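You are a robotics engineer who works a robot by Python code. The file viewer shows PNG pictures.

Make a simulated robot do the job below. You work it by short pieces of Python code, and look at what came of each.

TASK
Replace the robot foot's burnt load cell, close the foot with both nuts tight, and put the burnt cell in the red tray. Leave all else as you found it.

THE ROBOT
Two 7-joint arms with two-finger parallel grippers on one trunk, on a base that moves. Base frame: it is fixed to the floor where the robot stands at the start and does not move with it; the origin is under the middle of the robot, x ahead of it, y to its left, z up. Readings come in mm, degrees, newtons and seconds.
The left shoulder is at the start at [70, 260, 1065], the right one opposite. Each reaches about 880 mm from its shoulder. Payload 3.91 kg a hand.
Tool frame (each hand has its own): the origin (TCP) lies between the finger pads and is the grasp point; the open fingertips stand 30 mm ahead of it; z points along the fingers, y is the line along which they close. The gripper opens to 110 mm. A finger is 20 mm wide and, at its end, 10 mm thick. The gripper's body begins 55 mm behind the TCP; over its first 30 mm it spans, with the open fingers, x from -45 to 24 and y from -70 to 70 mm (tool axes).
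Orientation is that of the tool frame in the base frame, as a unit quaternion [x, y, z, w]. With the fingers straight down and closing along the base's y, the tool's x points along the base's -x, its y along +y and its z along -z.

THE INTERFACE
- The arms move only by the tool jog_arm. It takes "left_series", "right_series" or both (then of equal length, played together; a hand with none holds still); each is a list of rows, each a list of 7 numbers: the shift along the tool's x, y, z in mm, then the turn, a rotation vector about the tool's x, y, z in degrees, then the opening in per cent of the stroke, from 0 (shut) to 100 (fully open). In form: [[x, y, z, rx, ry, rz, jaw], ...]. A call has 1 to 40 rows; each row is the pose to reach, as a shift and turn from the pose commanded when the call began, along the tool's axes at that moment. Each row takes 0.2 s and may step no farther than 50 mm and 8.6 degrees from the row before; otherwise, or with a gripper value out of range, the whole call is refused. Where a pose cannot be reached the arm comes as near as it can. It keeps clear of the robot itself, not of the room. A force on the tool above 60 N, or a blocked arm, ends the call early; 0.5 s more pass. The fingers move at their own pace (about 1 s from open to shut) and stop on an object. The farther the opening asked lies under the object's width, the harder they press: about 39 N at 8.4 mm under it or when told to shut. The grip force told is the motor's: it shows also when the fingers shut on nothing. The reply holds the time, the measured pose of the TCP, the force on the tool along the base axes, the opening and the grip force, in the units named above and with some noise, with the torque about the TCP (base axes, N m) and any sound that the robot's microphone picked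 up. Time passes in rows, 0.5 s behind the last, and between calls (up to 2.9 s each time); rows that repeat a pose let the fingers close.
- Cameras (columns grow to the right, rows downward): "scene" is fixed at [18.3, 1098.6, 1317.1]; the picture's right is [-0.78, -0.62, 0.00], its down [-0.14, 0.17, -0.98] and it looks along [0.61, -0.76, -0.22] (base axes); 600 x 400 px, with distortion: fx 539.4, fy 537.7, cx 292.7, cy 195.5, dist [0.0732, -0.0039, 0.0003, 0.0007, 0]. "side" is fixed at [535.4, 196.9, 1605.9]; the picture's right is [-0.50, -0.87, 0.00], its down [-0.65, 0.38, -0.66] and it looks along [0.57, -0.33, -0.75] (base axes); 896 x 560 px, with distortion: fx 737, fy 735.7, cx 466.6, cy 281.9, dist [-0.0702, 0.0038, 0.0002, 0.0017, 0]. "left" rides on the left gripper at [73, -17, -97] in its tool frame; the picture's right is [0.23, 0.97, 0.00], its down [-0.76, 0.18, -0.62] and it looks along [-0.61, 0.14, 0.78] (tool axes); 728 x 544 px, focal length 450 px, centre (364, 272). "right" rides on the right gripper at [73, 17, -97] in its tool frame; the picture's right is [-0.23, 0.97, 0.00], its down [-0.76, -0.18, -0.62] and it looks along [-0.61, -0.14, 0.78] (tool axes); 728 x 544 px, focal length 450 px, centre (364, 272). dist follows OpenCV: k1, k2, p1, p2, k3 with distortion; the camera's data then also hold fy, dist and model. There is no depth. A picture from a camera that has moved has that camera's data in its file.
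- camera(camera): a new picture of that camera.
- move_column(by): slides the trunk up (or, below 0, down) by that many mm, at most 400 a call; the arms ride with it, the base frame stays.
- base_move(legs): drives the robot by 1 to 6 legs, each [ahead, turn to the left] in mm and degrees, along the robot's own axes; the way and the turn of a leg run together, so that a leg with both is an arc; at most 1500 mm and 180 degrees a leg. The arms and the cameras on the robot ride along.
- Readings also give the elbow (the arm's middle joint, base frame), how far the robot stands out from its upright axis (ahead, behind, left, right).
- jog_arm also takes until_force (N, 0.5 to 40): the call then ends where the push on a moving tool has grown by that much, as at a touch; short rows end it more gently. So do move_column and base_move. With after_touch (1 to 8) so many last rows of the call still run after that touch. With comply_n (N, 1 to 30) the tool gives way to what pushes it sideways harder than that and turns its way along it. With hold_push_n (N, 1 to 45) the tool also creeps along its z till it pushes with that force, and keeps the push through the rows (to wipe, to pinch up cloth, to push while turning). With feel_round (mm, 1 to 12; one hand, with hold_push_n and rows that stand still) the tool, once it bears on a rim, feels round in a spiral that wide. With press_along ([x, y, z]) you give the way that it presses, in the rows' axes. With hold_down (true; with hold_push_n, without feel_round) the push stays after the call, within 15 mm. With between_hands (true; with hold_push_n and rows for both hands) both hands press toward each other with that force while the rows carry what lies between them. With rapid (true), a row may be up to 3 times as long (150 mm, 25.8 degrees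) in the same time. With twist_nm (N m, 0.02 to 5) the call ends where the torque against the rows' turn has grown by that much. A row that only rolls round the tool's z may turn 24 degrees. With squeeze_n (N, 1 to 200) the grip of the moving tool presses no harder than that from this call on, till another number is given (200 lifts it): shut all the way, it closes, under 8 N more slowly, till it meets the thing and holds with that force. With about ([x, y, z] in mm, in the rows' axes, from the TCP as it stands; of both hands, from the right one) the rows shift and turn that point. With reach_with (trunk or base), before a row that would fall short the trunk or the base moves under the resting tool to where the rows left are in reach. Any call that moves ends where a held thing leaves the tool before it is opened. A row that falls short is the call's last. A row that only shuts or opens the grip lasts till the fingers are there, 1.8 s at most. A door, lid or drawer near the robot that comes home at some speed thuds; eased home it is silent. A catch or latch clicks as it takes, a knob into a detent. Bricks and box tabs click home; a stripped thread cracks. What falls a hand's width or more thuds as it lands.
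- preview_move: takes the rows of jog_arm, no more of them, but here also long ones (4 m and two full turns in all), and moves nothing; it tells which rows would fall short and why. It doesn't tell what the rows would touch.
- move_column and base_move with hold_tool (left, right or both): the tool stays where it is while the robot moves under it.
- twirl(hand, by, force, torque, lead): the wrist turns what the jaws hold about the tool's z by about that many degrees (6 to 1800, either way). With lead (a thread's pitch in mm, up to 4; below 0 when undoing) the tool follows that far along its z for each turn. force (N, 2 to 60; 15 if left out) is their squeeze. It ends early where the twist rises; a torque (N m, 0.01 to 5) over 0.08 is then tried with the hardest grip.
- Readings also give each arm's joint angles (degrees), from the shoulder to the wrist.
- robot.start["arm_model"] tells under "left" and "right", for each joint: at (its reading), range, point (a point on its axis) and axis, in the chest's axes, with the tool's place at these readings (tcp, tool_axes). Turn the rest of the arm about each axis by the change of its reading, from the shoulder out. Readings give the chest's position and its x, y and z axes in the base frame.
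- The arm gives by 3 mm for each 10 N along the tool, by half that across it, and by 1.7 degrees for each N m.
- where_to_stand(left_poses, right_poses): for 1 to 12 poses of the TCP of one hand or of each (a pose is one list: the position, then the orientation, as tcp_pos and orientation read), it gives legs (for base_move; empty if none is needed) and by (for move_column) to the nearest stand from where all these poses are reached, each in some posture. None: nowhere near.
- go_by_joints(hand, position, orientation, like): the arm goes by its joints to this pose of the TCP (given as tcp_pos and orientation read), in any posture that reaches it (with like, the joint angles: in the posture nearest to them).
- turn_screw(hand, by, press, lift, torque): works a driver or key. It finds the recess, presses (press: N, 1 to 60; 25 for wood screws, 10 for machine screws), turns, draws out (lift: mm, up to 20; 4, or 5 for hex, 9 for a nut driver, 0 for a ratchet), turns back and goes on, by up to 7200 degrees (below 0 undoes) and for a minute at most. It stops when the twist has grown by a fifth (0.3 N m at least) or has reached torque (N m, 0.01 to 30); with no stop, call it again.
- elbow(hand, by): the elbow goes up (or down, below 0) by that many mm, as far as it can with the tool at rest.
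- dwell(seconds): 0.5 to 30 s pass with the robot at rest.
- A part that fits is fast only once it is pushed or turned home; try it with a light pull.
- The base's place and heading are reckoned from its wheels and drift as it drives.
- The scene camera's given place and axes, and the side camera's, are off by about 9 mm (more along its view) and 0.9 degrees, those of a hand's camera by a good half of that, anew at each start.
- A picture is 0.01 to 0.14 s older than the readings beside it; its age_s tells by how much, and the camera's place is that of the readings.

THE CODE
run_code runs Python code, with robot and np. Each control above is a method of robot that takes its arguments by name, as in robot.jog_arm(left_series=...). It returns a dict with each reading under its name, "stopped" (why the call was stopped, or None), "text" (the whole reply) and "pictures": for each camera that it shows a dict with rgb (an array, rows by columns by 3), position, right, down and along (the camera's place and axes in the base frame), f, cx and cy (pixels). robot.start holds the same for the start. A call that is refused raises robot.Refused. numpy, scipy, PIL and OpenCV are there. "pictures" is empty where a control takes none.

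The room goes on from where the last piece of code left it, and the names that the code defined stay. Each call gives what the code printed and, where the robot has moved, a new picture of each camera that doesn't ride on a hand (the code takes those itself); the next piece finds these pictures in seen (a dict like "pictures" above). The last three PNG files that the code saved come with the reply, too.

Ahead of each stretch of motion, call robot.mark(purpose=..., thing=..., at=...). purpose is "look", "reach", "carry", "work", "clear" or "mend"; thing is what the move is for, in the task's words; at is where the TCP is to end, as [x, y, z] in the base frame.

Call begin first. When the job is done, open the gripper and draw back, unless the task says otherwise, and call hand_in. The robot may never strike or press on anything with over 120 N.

Request:
begin()

```text
The code runs in /workdir/runs/start0.
time_s: 0.0
left_tcp_pos: [570.4, 278.5, 1065.9]
left_orientation: [0.0, 1.0, 0.0, 0.0]
left_force: [0.6, -0.4, -0.7]
left_ft_torque: [0.01, -0.04, 0.0]
left_grip_width: 109.9
left_grip_force: 0.1
left_joint angles: [135.2, 21.1, -127.6, 77.6, -83.6, 44.1, 134.7]
left_elbow: [337.2, 368.8, 1310.0]
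right_tcp_pos: [520.6, -277.1, 1068.6]
right_orientation: [0.0, 1.0, 0.0, 0.0]
right_force: [-0.2, -0.2, -0.4]
right_ft_torque: [-0.03, -0.02, 0.0]
right_grip_width: 110.1
right_grip_force: 0.0
right_joint angles: [138.8, 27.6, -122.3, 92.2, -83.6, 41.6, 144.5]
right_elbow: [311.9, -414.2, 1314.7]
trunk travel left (down, up): [-575.0, 365.0]
robot x, y, heading: [-4.2, -1.1, 0.1]
stands out: [623.0, 284.0, 457.0, 494.0]
chest position: [-0.2, 1.6, 1064.2]
chest axes: [[1.0, 0.0, -0.0002], [0.0, 1.0, 0.0], [0.0002, 0.0, 1.0]]
at 0 s; pictures: scene, side
```

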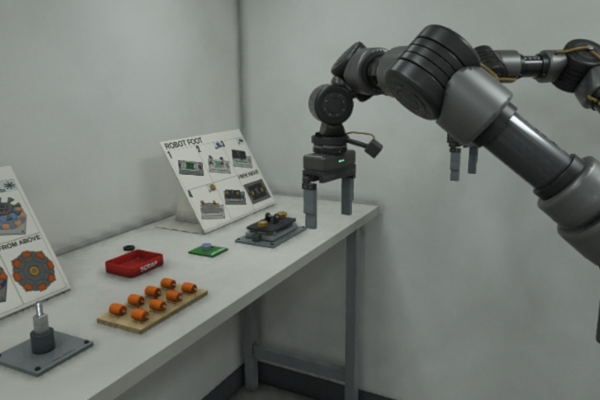

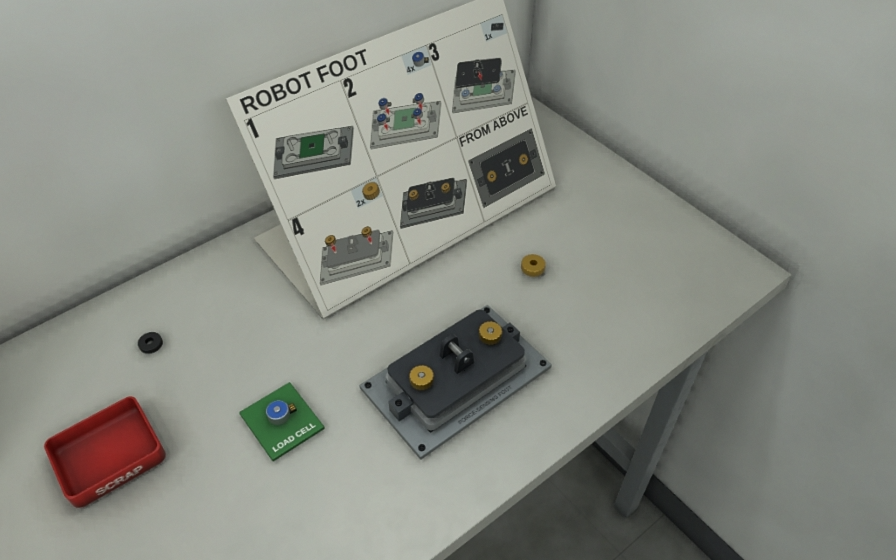

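```python
import numpy as np, cv2, json
from PIL import Image
print(robot.start.keys())
print({k:v for k,v in robot.start.items() if k not in ('pictures','text')})
P={}
for c in ['side','scene','left','right']:
    r=robot.camera(camera=c)
    P[c]=r['pictures'][c]
    print(c,{k:v for k,v in P[c].items() if k!='rgb'})
def save(p,name,box=None,s=1):
    im=Image.fromarray(p['rgb'] if isinstance(p,dict) else p)
    if box: im=im.crop(box)
    if s!=1: im=im.resize((int(im.width*s),int(im.height*s)),Image.BICUBIC)
    im.save(name)
save(P['side'],'a.png',(220,0,570,320),3.5)
save(P['left'],'b.png')
save(P['right'],'c.png')
```

```text
dict_keys(['stopped', 'text', 'time_s', 'left_tcp_pos', 'left_orientation', 'left_force', 'left_ft_torque', 'left_grip_width', 'left_grip_force', 'left_joint angles', 'left_elbow', 'right_tcp_pos', 'right_orientation', 'right_force', 'right_ft_torque', 'right_grip_width', 'right_grip_force', 'right_joint angles', 'right_elbow', 'trunk travel left (down, up)', 'robot x, y, heading', 'stands out', 'chest position', 'chest axes', 'pictures', 'arm_model'])
{'stopped': None, 'time_s': 0.0, 'left_tcp_pos': [570.4, 278.5, 1065.9], 'left_orientation': [0.0, 1.0, 0.0, 0.0], 'left_force': [0.6, -0.4, -0.7], 'left_ft_torque': [0.01, -0.04, 0.0], 'left_grip_width': 109.9, 'left_grip_force': 0.1, 'left_joint angles': [135.2, 21.1, -127.6, 77.6, -83.6, 44.1, 134.7], 'left_elbow': [337.2, 368.8, 1310.0], 'right_tcp_pos': [520.6, -277.1, 1068.6], 'right_orientation': [0.0, 1.0, 0.0, 0.0], 'right_force': [-0.2, -0.2, -0.4], 'right_ft_torque': [-0.03, -0.02, 0.0], 'right_grip_width': 110.1, 'right_grip_force': 0.0, 'right_joint angles': [138.8, 27.6, -122.3, 92.2, -83.6, 41.6, 144.5], 'right_elbow': [311.9, -414.2, 1314.7], 'trunk travel left (down, up)': [-575.0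, 365.0], 'robot x, y, heading': [-4.2, -1.1, 0.1], 'stands out': [623.0, 284.0, 457.0, 494.0], 'chest position': [-0.2, 1.6, 1064.2], 'chest axes': [[1.0, 0.0, -0.0002], [0.0, 1.0, 0.0], [0.0002, 0.0, 1.0]], 'arm_model': {'left': {'at': [135.23, 21.09, -127.64, 77.56, -83.65, 44.12, 134.67], 'range': [[-66.0, 170.0], [-23.0, 147.0], [-147.0, 147.0], [2.0, 144.0], [-84.0, 84.0], [-115.0, 115.0], [-172.0, 172.0]], 'point': [[69.8, 187.8, 0.1], [69.8, 260.2, 0.1], [144.4, 301.0, 75.3], [338.0, 373.4, 243.7], [530.3, 239.9, 246.9], [568.2, 278.2, 191.2], [568.2, 278.2, 136.2]], 'axis': [[0.0, -1.0, 0.0], [-0.7101, 0.0, 0.7041], [-0.6569, -0.3599, -0.6625], [0.4076, 0.5698, -0.7136], [-0.5048, -0.5107, -0.696], [-0.7112, 0.703, 0.0], [0.0002, 0.0001, 1.0]], 'slides': [False, False, False, False, False, False, False], 'tcp': [568.2, 278.2, 1.2], 'tool_axes': [[-1.0, 0.0, 0.0002], [0.0, 1.0, -0.0001], [-0.0002, -0.0001, -1.0]]}, 'right': {'at': [138.78, 27.58, -122.27, 92.21, -83.65, 41.64, 144.54], 'range': [[-66.0, 170.0], [-23.0, 147.0], [-147.0, 147.0], [2.0, 144.0], [-84.0, 84.0], [-115.0, 115.0], [-172.0, 172.0]], 'point': [[69.8, -187.8, 0.1], [69.8, -260.1, 0.1], [136.1, -312.7, 75.8], [311.2, -412.1, 250.7], [477.8, -247.6, 252.0], [519.7, -277.5, 194.1], [519.7, -277.5, 139.1]], 'axis': [[0.0, -1.0, 0.0], [0.7524, 0.0, -0.6587], [0.5839, -0.4631, 0.6668], [-0.4733, 0.4732, 0.743], [0.6089, -0.4337, 0.6641], [0.5803, 0.8144, -0.0001], [-0.0004, 0.0001, -1.0]], 'slides': [False, False, False, False, False, False, False], 'tcp': [519.7, -277.5, 4.1], 'tool_axes': [[-1.0, 0.0002, 0.0004], [0.0002, 1.0, 0.0001], [-0.0004, 0.0001, -1.0]]}}}
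side {'position': array([ 535.4,  196.9, 1605.9]), 'right': array([-0.5002, -0.8659,  0.    ]), 'down': array([-0.6497,  0.3753, -0.6611]), 'along': array([ 0.5724, -0.3307, -0.7503]), 'f': 737.0, 'cx': 466.6, 'cy': 281.9, 'fy': 735.7, 'dist': array([-0.0702,  0.0038,  0.0002,  0.0017,  0.    ]), 'model': 'radial', 'age_s': 0.098}
scene {'position': array([  18.3, 1098.6, 1317.1]), 'right': array([-0.7833, -0.6216,  0.    ]), 'down': array([-0.137 ,  0.1727, -0.9754]), 'along': array([ 0.6063, -0.7641, -0.2204]), 'f': 539.4, 'cx': 292.7, 'cy': 195.5, 'fy': 537.7, 'dist': array([ 0.0732, -0.0039,  0.0003,  0.0007,  0.    ]), 'model': 'radial', 'age_s': 0.085}
left {'position': array([ 495. ,  261.8, 1162.6]), 'right': array([-2.277e-01,  9.738e-01,  9.000e-04]), 'down': array([0.7616, 0.1774, 0.6234]), 'along': array([ 0.6068,  0.1427, -0.7819]), 'f': 450.1, 'cx': 364.0, 'cy': 272.0, 'age_s': 0.089}
right {'position': array([ 446.2, -260.4, 1166.8]), 'right': array([2.286e-01, 9.735e-01, 9.000e-04]), 'down': array([ 0.7618, -0.1795,  0.6224]), 'along': array([ 0.6061, -0.1416, -0.7827]), 'f': 450.1, 'cx': 364.0, 'cy': 272.0, 'age_s': 0.073}
at 0 s; pictures: a.png, b.png, c.png
```

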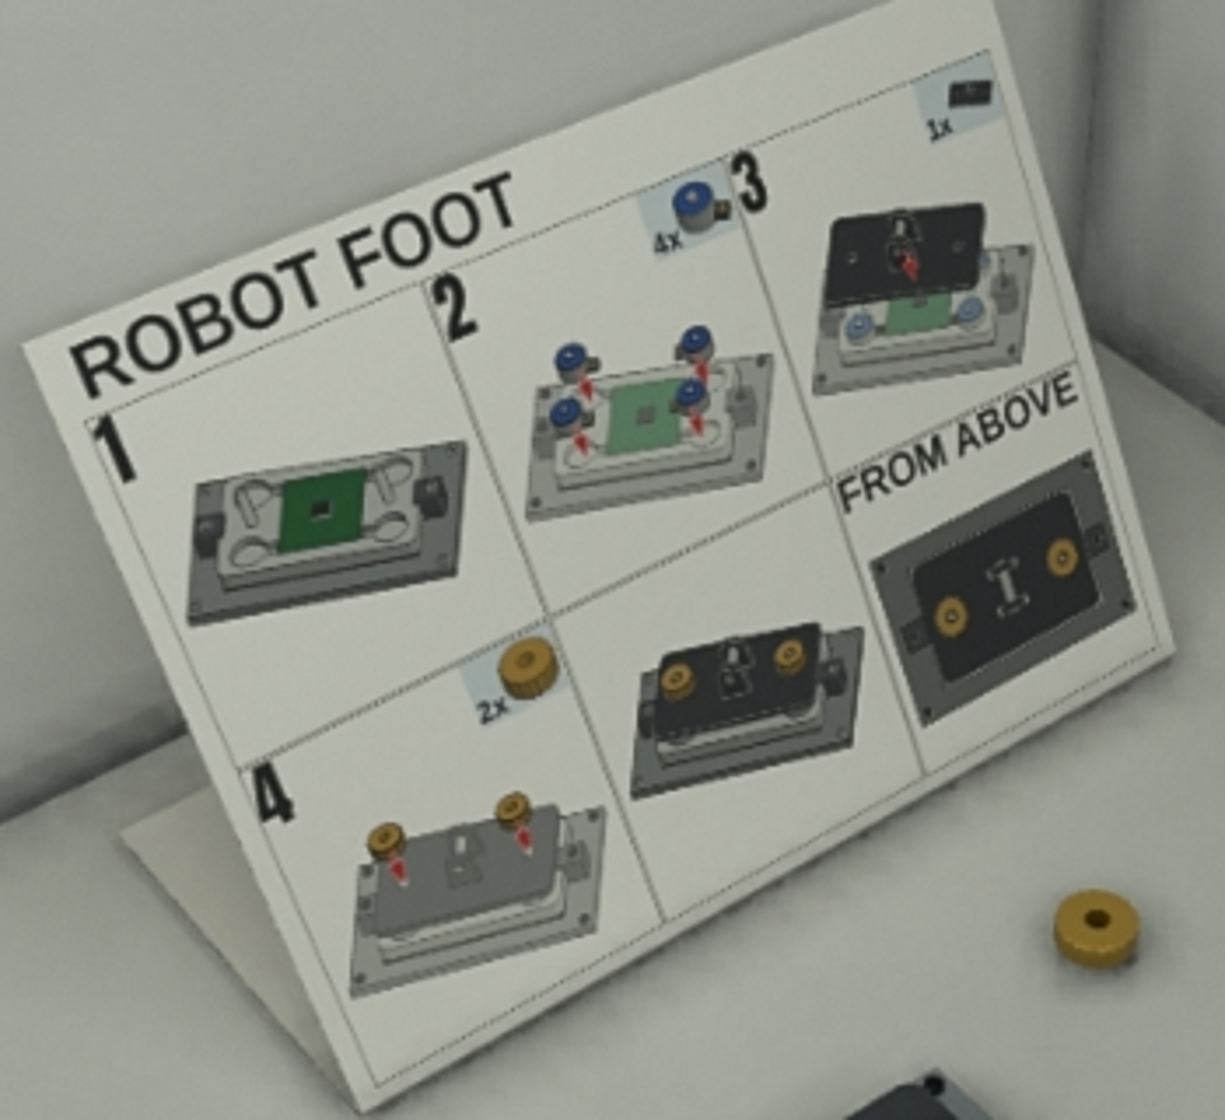

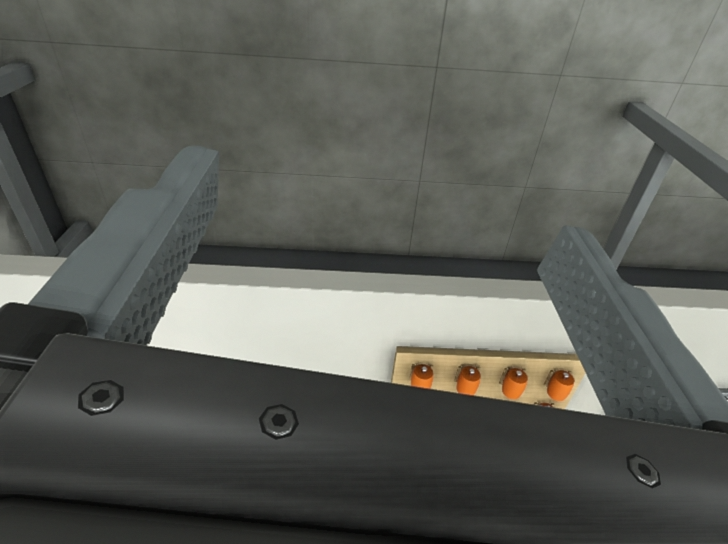

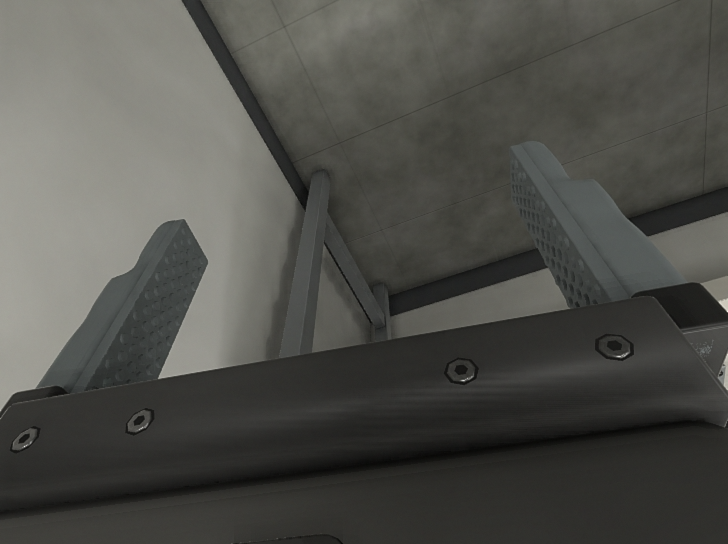

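```python
def avgpic(c,n=6):
    ps=[robot.camera(camera=c)['pictures'][c] for i in range(n)]
    p=dict(ps[-1]); p['rgb']=np.clip(np.mean([q['rgb'].astype(float) for q in ps],0)+.5,0,255).astype(np.uint8)
    return p
S0=avgpic('side'); C0=avgpic('scene')
save(S0,'a.png',(340,240,580,470),5)
save(C0,'b.png',(170,190,320,280),8)
save(S0,'c.png',(220,360,340,470),8)
```

```text
at 0 s; pictures: a.png, b.png, c.png
```

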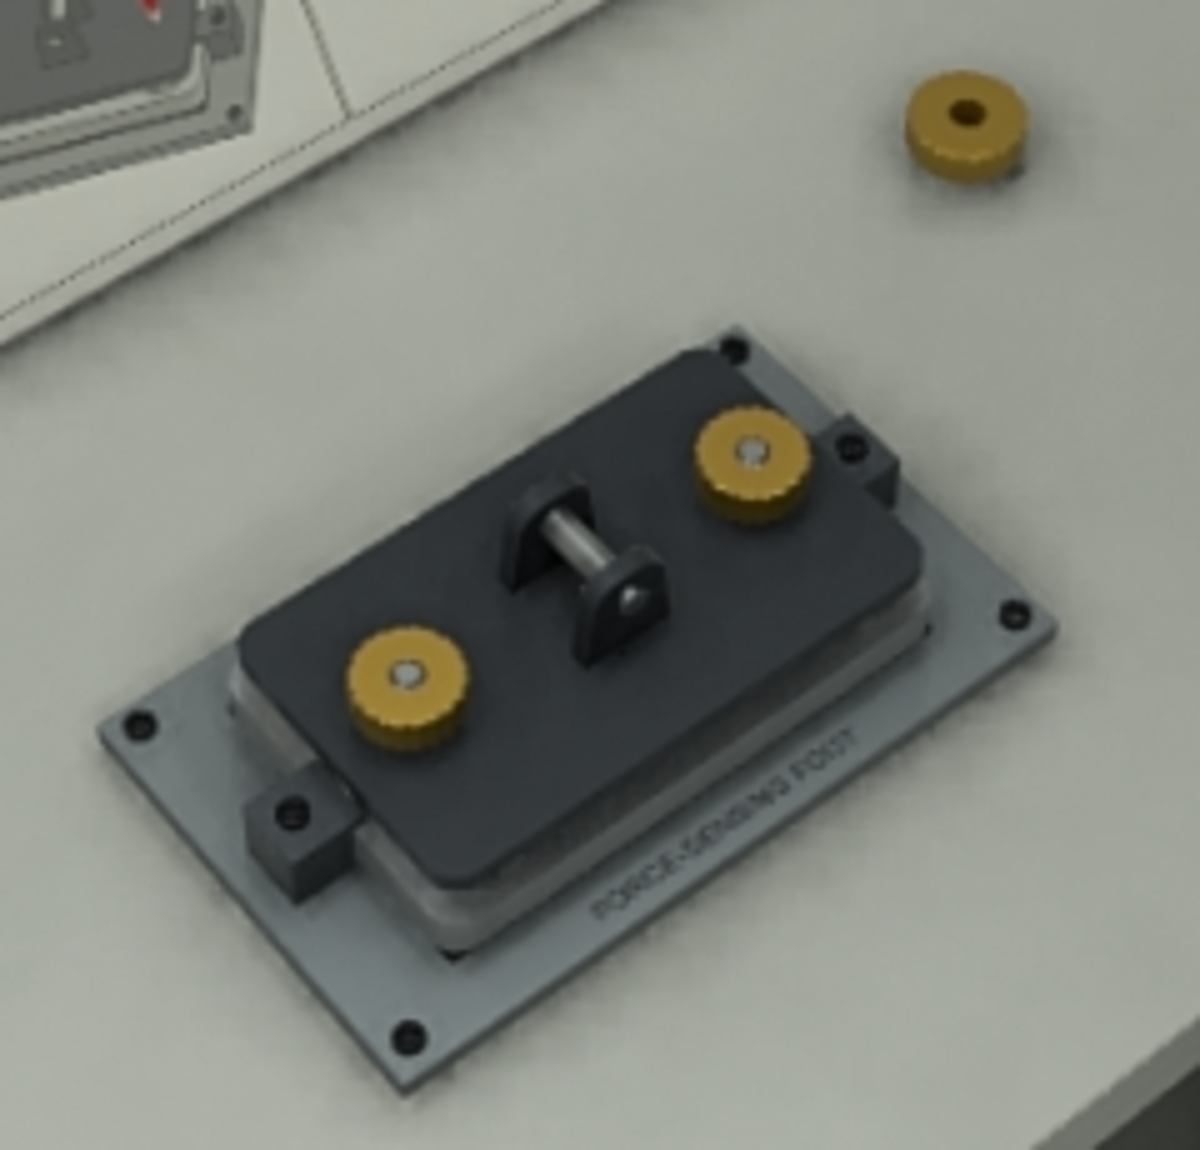

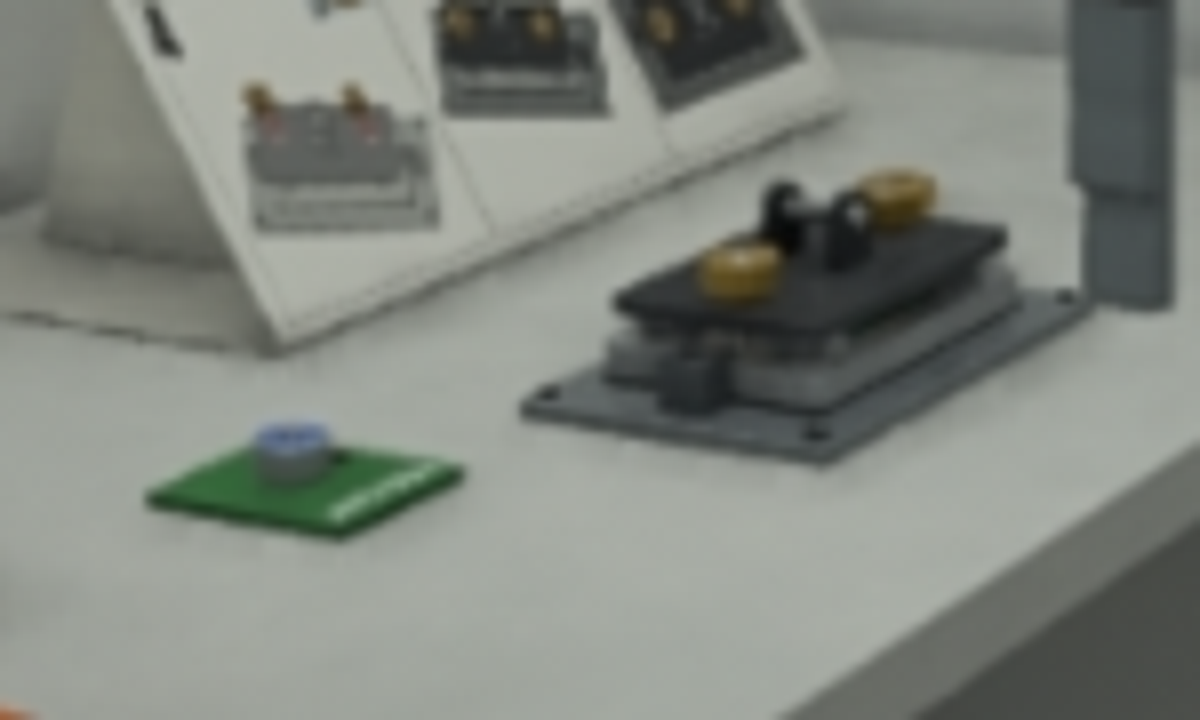

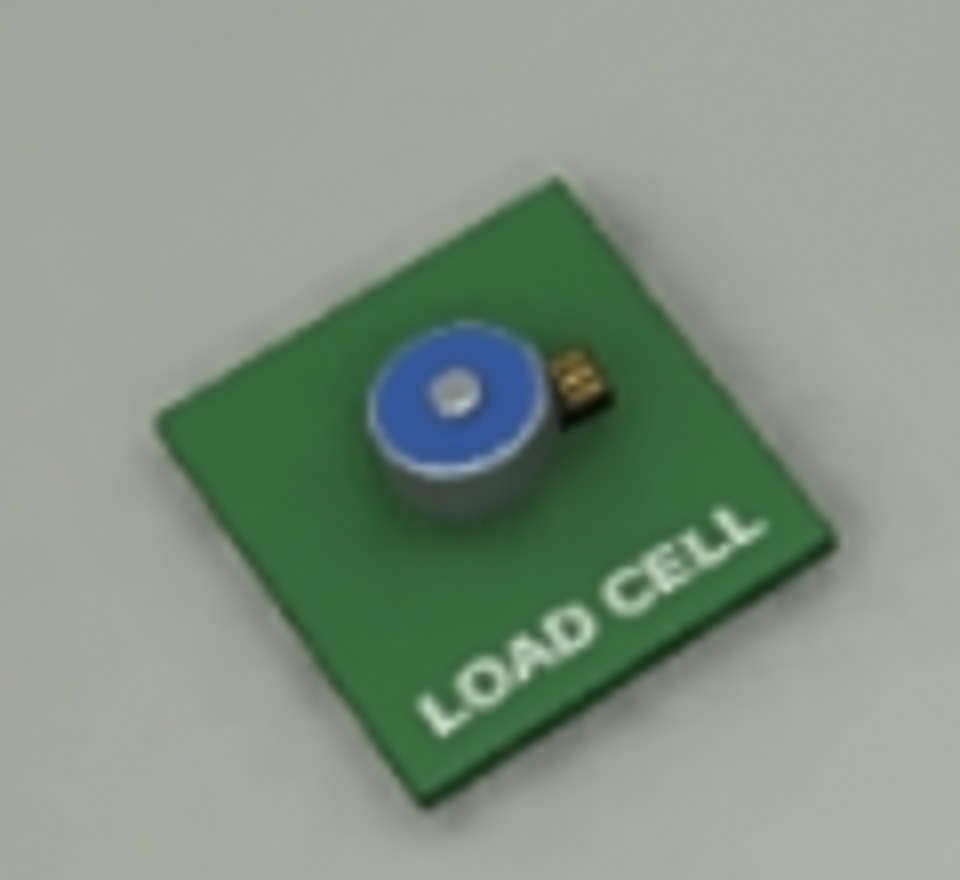

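```python
from scipy.spatial.transform import Rotation as Rot
def Kd(p):
    K=np.array([[p['f'],0,p['cx']],[0,p.get('fy',p['f']),p['cy']],[0,0,1.]])
    return K,np.array(p.get('dist',np.zeros(5)),float)
def Rc(p): return np.array([p['right'],p['down'],p['along']],float).T
def ray(p,u,v):
    K,d=Kd(p)
    x,y=cv2.undistortPoints(np.array([[[u,v]]],float),K,d)[0,0]
    w=Rc(p)@np.array([x,y,1.]); return np.array(p['position'],float),w/np.linalg.norm(w)
def proj(p,X):
    K,d=Kd(p); X=np.atleast_2d(np.array(X,float))
    Xc=(X-p['position'])@Rc(p)
    return cv2.projectPoints(Xc,np.zeros(3),np.zeros(3),K,d)[0][:,0].squeeze()
def onz(p,u,v,z):
    o,w=ray(p,u,v); return o+w*(z-o[2])/w[2]
def tri(obs):
    A=np.zeros((3,3));b=np.zeros(3);rs=[]
    for p,u,v in obs:
        o,w=ray(p,u,v);M=np.eye(3)-np.outer(w,w);A+=M;b+=M@o;rs.append((o,M))
    X=np.linalg.solve(A,b); return X,[round(float(np.linalg.norm(M@(X-o))),1) for o,M in rs]
np.set_printoptions(precision=2,suppress=True)
sa=lambda x,y:(340+x/5-.5,240+y/5-.5)
sb=lambda x,y:(170+x/8-.5,190+y/8-.5)
sc=lambda x,y:(220+x/8-.5,360+y/8-.5)
pts={'nutL':(sa(407,675),sb(740,255)),'nutR':(sa(752,452),sb(897,180)),
'scrFL':(sa(139,724),sb(547,393)),'scrNL':(sa(409,1038),sb(817,432)),'scrNR':(sa(1015,614),sb(1066,296)),
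'cell':(sc(455,392),sb(292,433)),'matNL':(sc(425,800),sb(340,532)),'matFL':(sc(155,420),sb(147,495)),'matNR':(sc(838,538),sb(465,468)),
'card':((325,317),sb(280,350))}
for k,(a,b) in pts.items():
    print(k,*tri([(S0,*a),(C0,*b)]))
```

```text
nutL [978.9   10.53 912.24] [9.9, 9.9]
nutR [990.07 -88.15 918.09] [9.3, 9.3]
scrFL [1027.49   59.38  864.46] [8.9, 8.9]
scrNL [917.6   43.29 868.92] [8.5, 8.5]
scrNR [ 946.99 -136.67  870.95] [10.7, 10.7]
cell [1041.85  166.83  874.26] [7.4, 7.4]
matNL [991.22 193.7  858.21] [7.3, 7.3]
matFL [1069.98  206.43  857.59] [6.6, 6.6]
matNR [1001.17  126.67  860.04] [8.1, 8.1]
card [1159.06   61.93  854.86] [10.5, 10.5]
at 0 s; pictures: none, as the robot has not moved
```

```python
zt=857
for k,uv in {'corner':(790,274),'edge':(433,558),'edge2':(600,428),'backcorner':(535,98),'back':(0,345),'cardL':(325,317),'cardR':(556,187),'washer':(150,342),'spare':(533,268),
 'tray1':(46,442),'tray2':(134,398),'tray3':(165,452),'tray4':(76,503),'leg':(690,360)}.items():
    print(k,onz(S0,*uv,zt+(30 if 'tray' in k else 0)))
for k,(a,b) in pts.items():
    z={'nutL':912,'nutR':912,'cell':876}.get(k,866 if 'scr' in k else 859)
    print(k,onz(S0,*a,z),onz(C0,*b,z))
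for k,uv in {'corner':(380,207),'edge':(92,398),'edge2':(250,285)}.items():
    print(k,onz(C0,*uv,zt))
im=C0['rgb'].copy()
for X in [(570.4,278.5+55+5,1035.9),(570.4,278.5-60,1035.9),(520.6,-277+60,1038.6),(520.6,-277-60,1038.6)]:
    print(proj(C0,X))
save(C0,'a.png',(280,120,500,250),5)
save(C0,'b.png',None,2)
```

```text
corner [ 895.66 -527.88  857.  ]
edge [796.71  85.93 857.  ]
edge2 [ 834.18 -153.85  857.  ]
backcorner [1418.6  -451.22  857.  ]
back [1315.44  446.52  857.  ]
cardL [1146.22   57.31  857.  ]
cardR [1206.29 -348.71  857.  ]
washer [1220.84  269.84  857.  ]
spare [1083.12 -225.17  857.  ]
tray1 [1112.49  407.34  887.  ]
tray2 [1121.34  304.22  887.  ]
tray3 [1033.87  290.92  887.  ]
tray4 [1020.82  391.56  887.  ]
leg [ 855.19 -309.03  857.  ]
nutL [969.55   5.8  912.  ] [994.65   6.86 912.  ]
nutR [985.08 -94.83 912.  ] [1018.68 -108.7   912.  ]
scrFL [1017.78   55.32  866.  ] [1038.04   60.29  866.  ]
scrNL [911.26  38.46 866.  ] [934.95  35.57 866.  ]
scrNR [ 939.93 -143.88  866.  ] [ 970.38 -150.13  866.  ]
cell [1033.24  162.92  876.  ] [1050.72  167.63  876.  ]
matNL [983.71 189.66 859.  ] [1001.3   193.26  859.  ]
matFL [1062.3   202.73  859.  ] [1078.51  206.67  859.  ]
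matNR [993.92 122.31 859.  ] [1016.34  122.22  859.  ]
card [1144.59   57.69  859.  ] [1167.86   66.4   859.  ]
corner [ 927.96 -543.34  857.  ]
edge [685.22 723.66 857.  ]
edge2 [794.98 272.71 857.  ]
[314.8  232.58]
[350.59 218.99]
[460.9  185.89]
[478.36 178.79]
at 0 s; pictures: a.png, b.png
```

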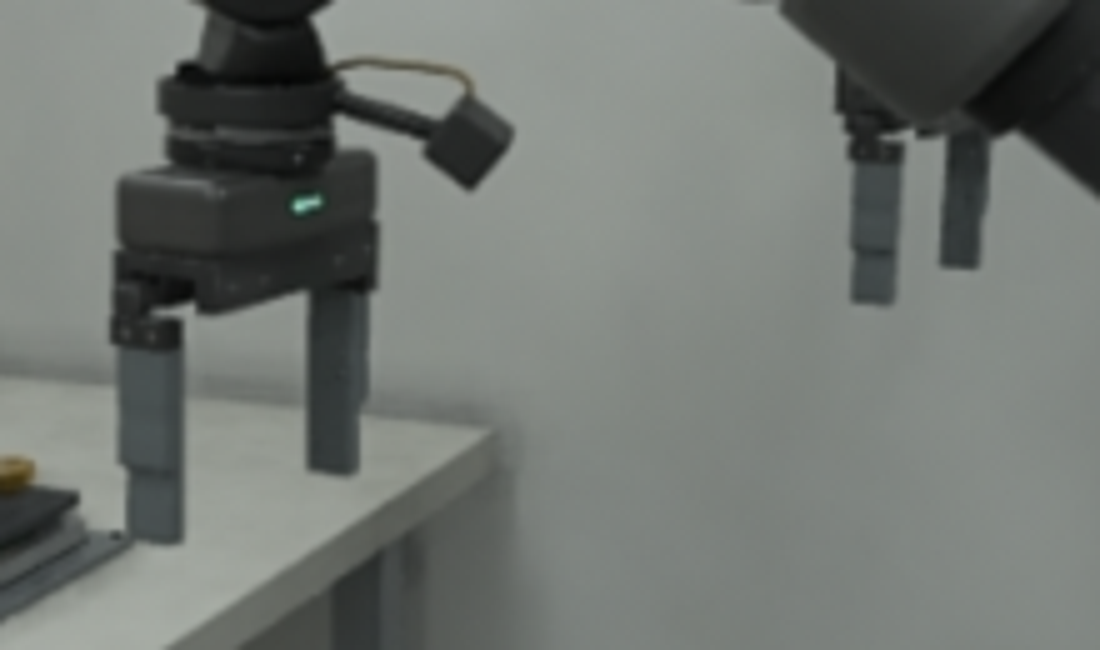

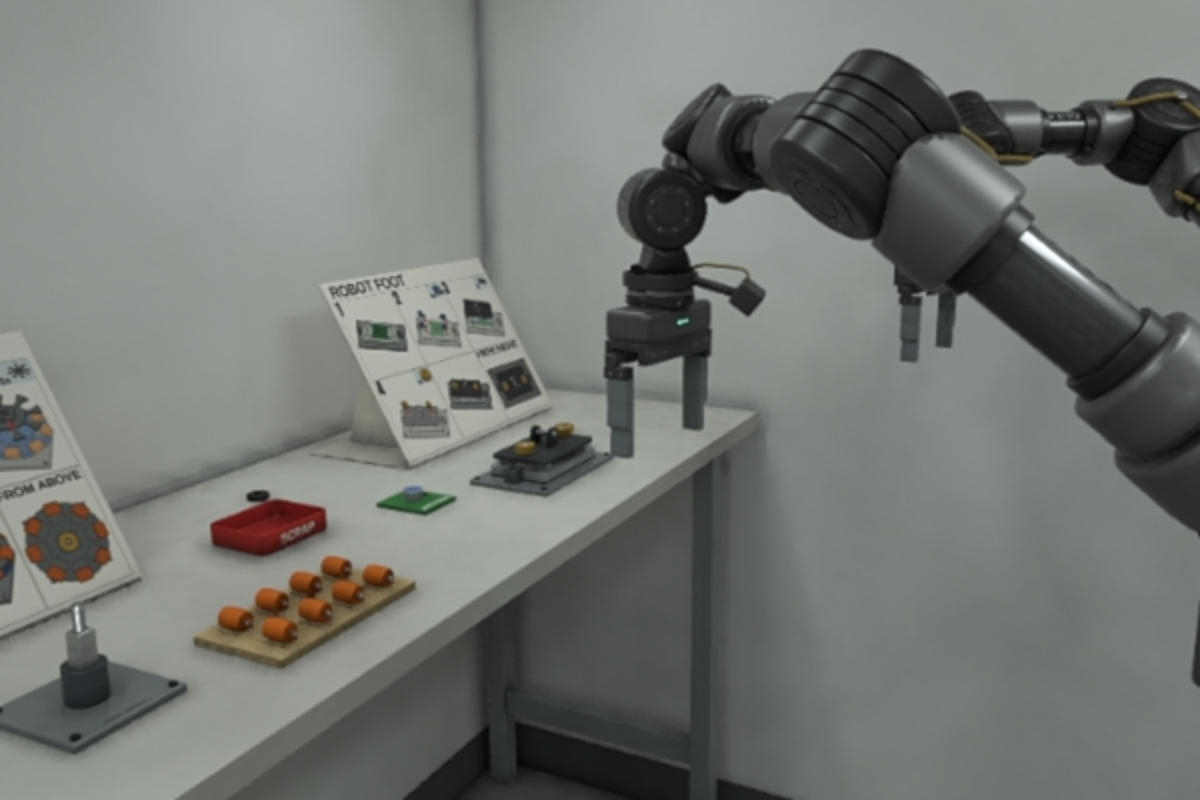

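```python
def Rdown(yaw):  # yaw 0: tool x along -x ; ccw positive from above
    return Rot.from_euler('z',yaw,degrees=True)*Rot.from_quat([0,1,0,0])
def pose(p,yaw): return [float(v) for v in p]+[float(v) for v in Rdown(yaw).as_quat()]
L=[pose((1000,15,905),-81),pose((960,10,905),-81),pose((1015,-95,905),-81),pose((1015,-95,905),99),pose((1015,-95,1000),-81),pose((1040,165,893),-90),pose((1070,345,930),-60)]
Rr=[pose((975,8,930),99),pose((975,8,930),9),pose((975,8,1020),99),pose((988,-92,930),99),pose((988,-92,930),9),pose((982,-42,1020),99),pose((900,-200,890),99),pose((960,-300,1000),99)]
r=robot.where_to_stand(left_poses=L,right_poses=Rr); print(r['text'])
print(robot.where_to_stand(right_poses=Rr)['text'])
# hand camera vs finger tips
st=robot.start
for h in ['left','right']:
    p=P[h]; T=np.array(st[h+'_tcp_pos']); R=Rot.from_quat(st[h+'_orientation'])
    im=cv2.resize(p['rgb'],None,fx=2,fy=2,interpolation=cv2.INTER_CUBIC)
    for sx in(-10,10):
        for sy in(-55,55,-65,65):
            u=proj(p,T+R.apply([sx,sy,30])); print(h,sx,sy,u)
            cv2.circle(im,(int(u[0]*2+.5),int(u[1]*2+.5)),3,(255,0,0),-1)
    save(im,h+'.png',(200,200,1400,700))
```

```text
legs: [[0.0, -8.1], [530.3, 0.0], [0.0, 8.1]]
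by: 200.0
legs: [[450.0, 0.0]]
by: 0.0
left -10 -55 [188.02 207.81]
left -10 55 [504.41 268.58]
left -10 -65 [155.84 201.63]
left -10 65 [530.14 273.52]
left 10 -55 [187.38 150.53]
left 10 55 [529.61 222.28]
left 10 -65 [152.23 143.16]
left 10 65 [557.18 228.06]
right -10 -55 [223.05 264.69]
right -10 55 [537.98 203.07]
right -10 -65 [197.4  269.71]
right -10 65 [569.98 196.81]
right 10 -55 [197.86 218.23]
right 10 55 [538.36 145.64]
right 10 -65 [170.39 224.09]
right 10 65 [573.29 138.19]
at 0 s; pictures: scene, side, left.png, right.png
```

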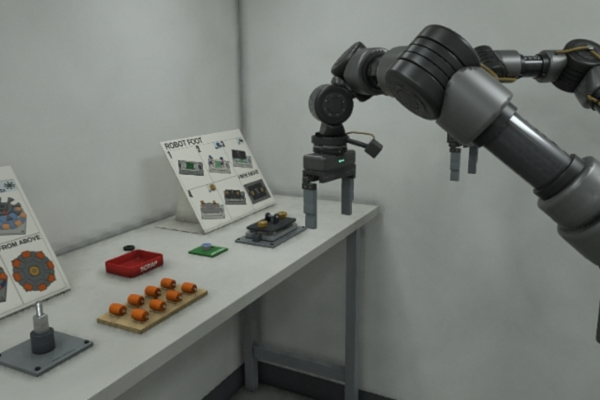

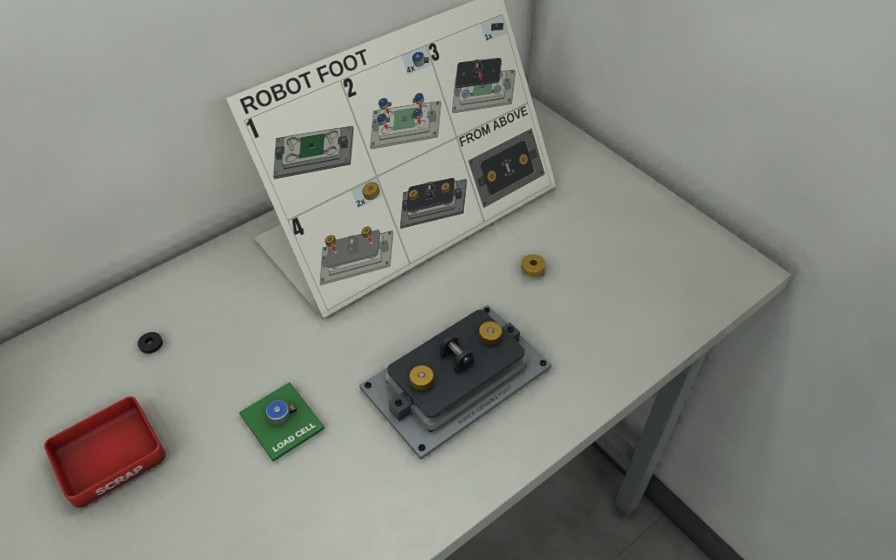

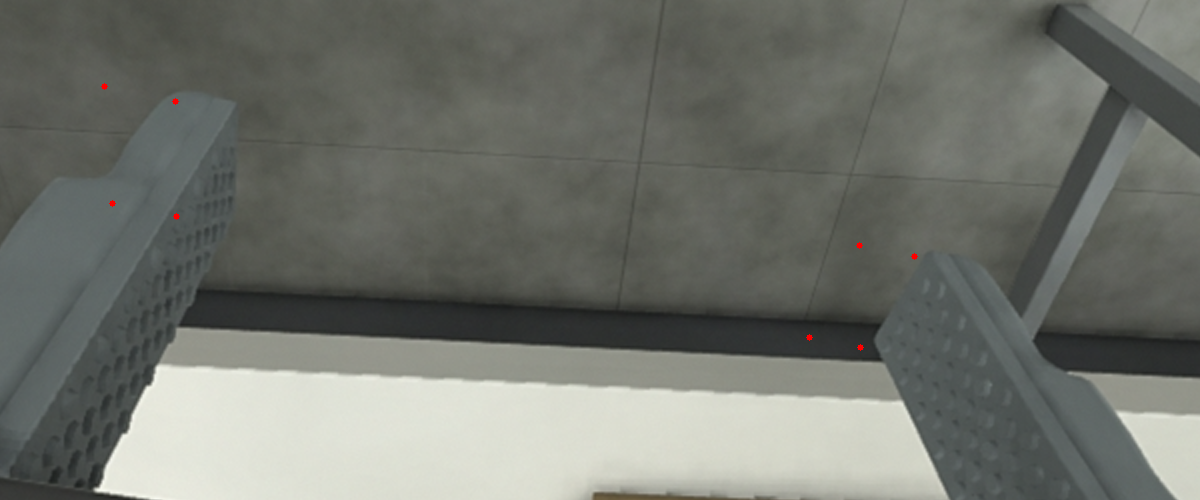

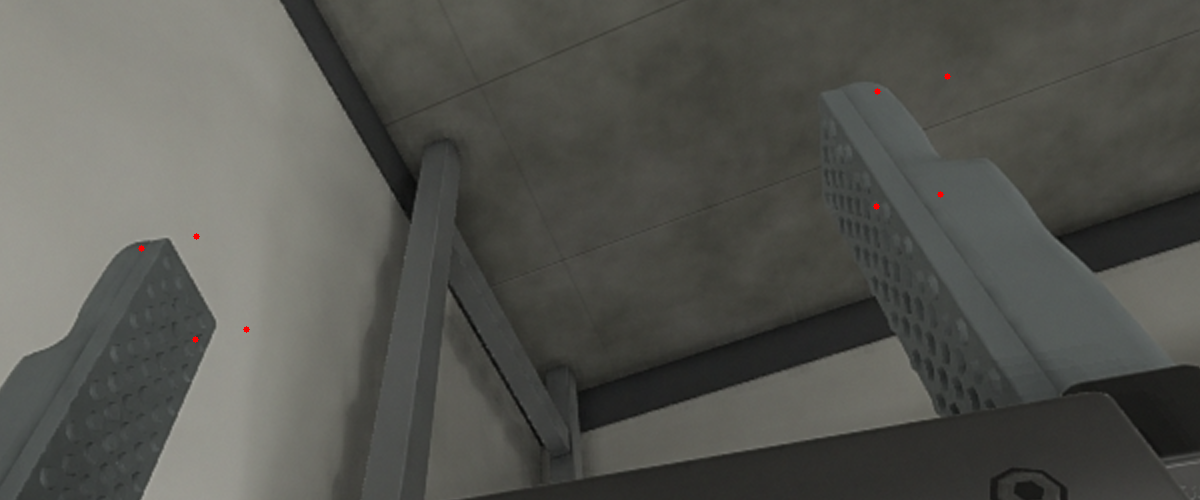

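```python
from scipy.optimize import least_squares
AM=robot.start['arm_model']
def fk(h,q):
    m=AM[h]; R=np.eye(3); t=np.zeros(3); pts=[]
    for i in range(7):
        a=np.array(m['axis'][i]);a=a/np.linalg.norm(a);p=np.array(m['point'][i])
        pts.append(R@p+t)
        Ri=Rot.from_rotvec(a*np.radians(q[i]-m['at'][i])).as_matrix()
        t=R@(p-Ri@p)+t; R=R@Ri
    return R@np.array(m['tcp'])+t, R@np.array(m['tool_axes']).T, pts
def ik(h,p,R,q0,w=0.02):
    lo,hi=np.array(AM[h]['range']).T
    def f(q):
        t,Rt,_=fk(h,q)
        return np.r_[t-p,np.degrees(Rot.from_matrix(R.T@Rt).as_rotvec())*5,w*(q-q0)]
    s=least_squares(f,np.clip(q0,lo+.01,hi-.01),bounds=(lo,hi),max_nfev=60)
    return s.x,np.linalg.norm(s.fun[:6])
for stand in [(490,0,1064),(520,-30,1064),(520,-30,1164)]:
    print(stand)
    for h,Ls in (('left',L),('right',Rr)):
        for ps in Ls:
            q,e=ik(h,np.array(ps[:3])-stand,Rot.from_quat(ps[3:]).as_matrix(),np.array(AM[h]['at']))
            print(' ',h,ps[:3],round(e,1),np.round(q),np.round(fk(h,q)[2][3]+stand))
```

```text
(490, 0, 1064)
  left [1000.0, 15.0, 905.0] 0.0 [ 121.   -1. -118.   92.  -60.   30.  103.] [ 890.  224. 1248.]
  left [960.0, 10.0, 905.0] 0.0 [ 122.   -0. -114.  101.  -61.   27.  110.] [ 888.  231. 1252.]
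  left [1015.0, -95.0, 905.0] 0.0 [ 121.  -20. -123.   70.  -57.   42.  102.] [ 867.  108. 1227.]
  left [1015.0, -95.0, 905.0] 117.1 [  89.  -23.   19.    2.  -54. -104.  172.] [ 912.  122. 1090.]
  left [1015.0, -95.0, 1000.0] 0.0 [ 132.  -21. -126.   65.  -57.   56.   99.] [ 829.  100. 1279.]
  left [1040.0, 165.0, 893.0] 0.0 [ 122.   15. -128.   97.  -58.   28.   79.] [ 884.  335. 1246.]
  left [1070.0, 345.0, 930.0] 0.0 [ 128.   30. -139.   87.  -64.   33.   81.] [ 842.  429. 1253.]
  right [975.0, 8.0, 930.0] 0.0 [ 126.   -4. -117.   95.  -57.   33.   91.] [ 873. -208. 1273.]
  right [975.0, 8.0, 930.0] 0.0 [112.  -1. -96.  90. -83.  22. 172.] [ 911. -224. 1205.]
  right [975.0, 8.0, 1020.0] 0.0 [ 136.   -4. -117.   90.  -59.   46.   86.] [ 830. -205. 1325.]
  right [988.0, -92.0, 930.0] 0.0 [ 126.   10. -119.  104.  -60.   29.   83.] [ 874. -298. 1274.]
  right [988.0, -92.0, 930.0] 0.0 [ 121.   12. -111.  102.  -70.   27.  171.] [ 888. -309. 1248.]
  right [982.0, -42.0, 1020.0] 0.0 [ 136.    3. -118.   94.  -61.   44.   83.] [ 834. -249. 1326.]
  right [900.0, -200.0, 890.0] 0.0 [ 123.   29. -116.  131.  -65.   16.   90.] [ 855. -420. 1241.]
  right [960.0, -300.0, 1000.0] 0.0 [ 140.   37. -127.  113.  -72.   34.   60.] [ 779. -466. 1296.]
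(520, -30, 1064)
  left [1000.0, 15.0, 905.0] 0.0 [ 122.    4. -116.  103.  -61.   26.  107.] [ 919.  231. 1253.]
  left [960.0, 10.0, 905.0] 0.0 [ 122.    5. -112.  111.  -61.   23.  115.] [ 917.  234. 1257.]
  left [1015.0, -95.0, 905.0] 0.0 [ 121.  -13. -117.   83.  -59.   34.  107.] [ 908.  121. 1240.]
  left [1015.0, -95.0, 905.0] 137.1 [  89.  -23.   22.    2.  -54. -110.  172.] [ 943.   93. 1087.]
  left [1015.0, -95.0, 1000.0] 0.0 [ 132.  -13. -116.   78.  -62.   47.  102.] [ 870.  119. 1295.]
  left [1040.0, 165.0, 893.0] 0.0 [ 123.   21. -126.  106.  -60.   24.   80.] [ 901.  345. 1248.]
  left [1070.0, 345.0, 930.0] 0.0 [ 130.   36. -139.   94.  -66.   30.   80.] [ 847.  436. 1253.]
  right [975.0, 8.0, 930.0] 0.0 [ 126.   -7. -113.   97.  -58.   32.   96.] [ 898. -217. 1274.]
  right [975.0, 8.0, 930.0] 17.5 [113.  -6. -95.  87. -84.  24. 172.] [ 936. -222. 1205.]
  right [975.0, 8.0, 1020.0] 0.0 [ 136.   -7. -113.   91.  -59.   45.   92.] [ 855. -219. 1326.]
  right [988.0, -92.0, 930.0] 0.0 [ 126.    7. -115.  107.  -60.   28.   91.] [ 905. -310. 1275.]
  right [988.0, -92.0, 930.0] 10.0 [112.  10. -95. 102. -84.  22. 172.] [ 941. -326. 1205.]
  right [982.0, -42.0, 1020.0] 0.0 [ 136.    1. -113.   97.  -61.   43.   89.] [ 861. -265. 1328.]
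  right [900.0, -200.0, 890.0] 0.0 [ 122.   25. -112.  136.  -64.   15.  100.] [ 897. -422. 1245.]
  right [960.0, -300.0, 1000.0] 0.0 [ 139.   37. -121.  120.  -72.   34.   70.] [ 809. -495. 1297.]
(520, -30, 1164)
  left [1000.0, 15.0, 905.0] 0.0 [ 111.    2. -121.  103.  -57.   14.  108.] [ 949.  219. 1286.]
  left [960.0, 10.0, 905.0] 0.0 [ 111.    2. -118.  110.  -58.   11.  115.] [ 949.  218. 1286.]
  left [1015.0, -95.0, 905.0] 0.0 [ 110.  -14. -122.   83.  -55.   24.  108.] [ 933.  111. 1274.]
  left [1015.0, -95.0, 905.0] 127.0 [ 79. -23.   6.   2. -56. -95. 172.] [ 939.   86. 1127.]
  left [1015.0, -95.0, 1000.0] 0.0 [ 121.  -13. -117.   83.  -59.   33.  107.] [ 909.  121. 1337.]
  left [1040.0, 165.0, 893.0] 0.0 [ 112.   20. -130.  104.  -54.   13.   81.] [ 933.  338. 1284.]
  left [1070.0, 345.0, 930.0] 0.0 [ 119.   37. -139.   95.  -58.   20.   83.] [ 874.  444. 1297.]
  right [975.0, 8.0, 930.0] 0.0 [ 115.   -9. -118.   97.  -55.   21.   98.] [ 931. -203. 1307.]
  right [975.0, 8.0, 930.0] 18.6 [ 98.  -6. -96.  88. -84.  10. 172.] [ 960. -223. 1215.]
  right [975.0, 8.0, 1020.0] 0.0 [ 125.   -7. -114.   97.  -57.   31.   97.] [ 902. -216. 1367.]
  right [988.0, -92.0, 930.0] 0.0 [ 115.    5. -120.  108.  -57.   15.   92.] [ 941. -299. 1308.]
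  right [988.0, -92.0, 930.0] 10.9 [ 98.  10. -96. 102. -84.   8. 172.] [ 964. -326. 1215.]
  right [982.0, -42.0, 1020.0] 0.0 [ 125.    0. -114.  103.  -59.   29.   94.] [ 908. -263. 1369.]
  right [900.0, -200.0, 890.0] 0.0 [ 108.   22. -118.  134.  -63.   -2.   98.] [ 938. -405. 1263.]
  right [960.0, -300.0, 1000.0] 0.0 [ 127.   38. -123.  125.  -67.   19.   74.] [ 851. -502. 1340.]
at 0 s; pictures: none, as the robot has not moved
```

```python
def brief(r,hs=('left','right')):
    print('stopped:',r['stopped'],'t',r.get('time_s'))
    for h in hs:
        if h+'_tcp_pos' in r:
            R=Rot.from_quat(r[h+'_orientation']); x=R.apply([1,0,0]); z=R.apply([0,0,1])
            print(h,r[h+'_tcp_pos'],'yaw',round(np.degrees(np.arctan2(-x[1],-x[0])),1),'z',np.round(z,3).tolist(),'F',r[h+'_force'],'T',r[h+'_ft_torque'],'w',r[h+'_grip_width'],r[h+'_grip_force'],'q',r[h+'_joint angles'])
robot.mark(purpose='reach',thing='robot foot',at=[1020,-277,1068])
r=robot.base_move(legs=[[500,0]])
print(r['text'])
def shot(c,n=4):
    rs=[robot.camera(camera=c) for i in range(n)]
    ps=[q['pictures'][c] for q in rs]
    p=dict(ps[-1]); p['rgb']=np.clip(np.mean([q['rgb'].astype(float) for q in ps],0)+.5,0,255).astype(np.uint8)
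    for k in('position','right','down','along'): p[k]=np.mean([q[k] for q in ps],0)
    p['r']=rs[-1]; p['cam']=c
    return p
L1=shot('left');R1=shot('right')
print(L1['r'].keys())
save(L1,'a.png',None,1.5);save(R1,'b.png',None,1.5)
```

```text
time_s: 3.3
left_tcp_pos: [1071.7, 276.6, 1065.5]
left_orientation: [0.001, 1.0, 0.0, -0.001]
left_force: [-1.2, -0.7, -0.7]
left_ft_torque: [0.0, -0.03, 0.01]
left_grip_width: 109.9
left_grip_force: 0.1
left_joint angles: [135.2, 21.1, -127.6, 77.6, -83.6, 44.1, 134.7]
left_elbow: [842.0, 372.8, 1309.6]
right_tcp_pos: [1021.0, -279.4, 1068.1]
right_orientation: [0.001, 1.0, 0.0, -0.001]
right_force: [0.2, -1.1, -0.6]
right_ft_torque: [0.03, 0.03, -0.02]
right_grip_width: 110.1
right_grip_force: 0.0
right_joint angles: [138.8, 27.6, -122.3, 92.2, -83.6, 41.6, 144.5]
right_elbow: [810.5, -413.7, 1316.5]
trunk travel left (down, up): [-575.0, 365.0]
robot x, y, heading: [500.4, 3.3, -0.1]
stands out: [624.0, 284.0, 457.0, 494.0]
chest position: [502.0, -1.4, 1064.3]
chest axes: [[1.0, -0.0024, -0.0009], [0.0024, 1.0, 0.0], [0.0009, 0.0, 1.0]]
dict_keys(['stopped', 'text', 'taken', 'pictures'])
at 3 s; pictures: scene, side, a.png, b.png
```

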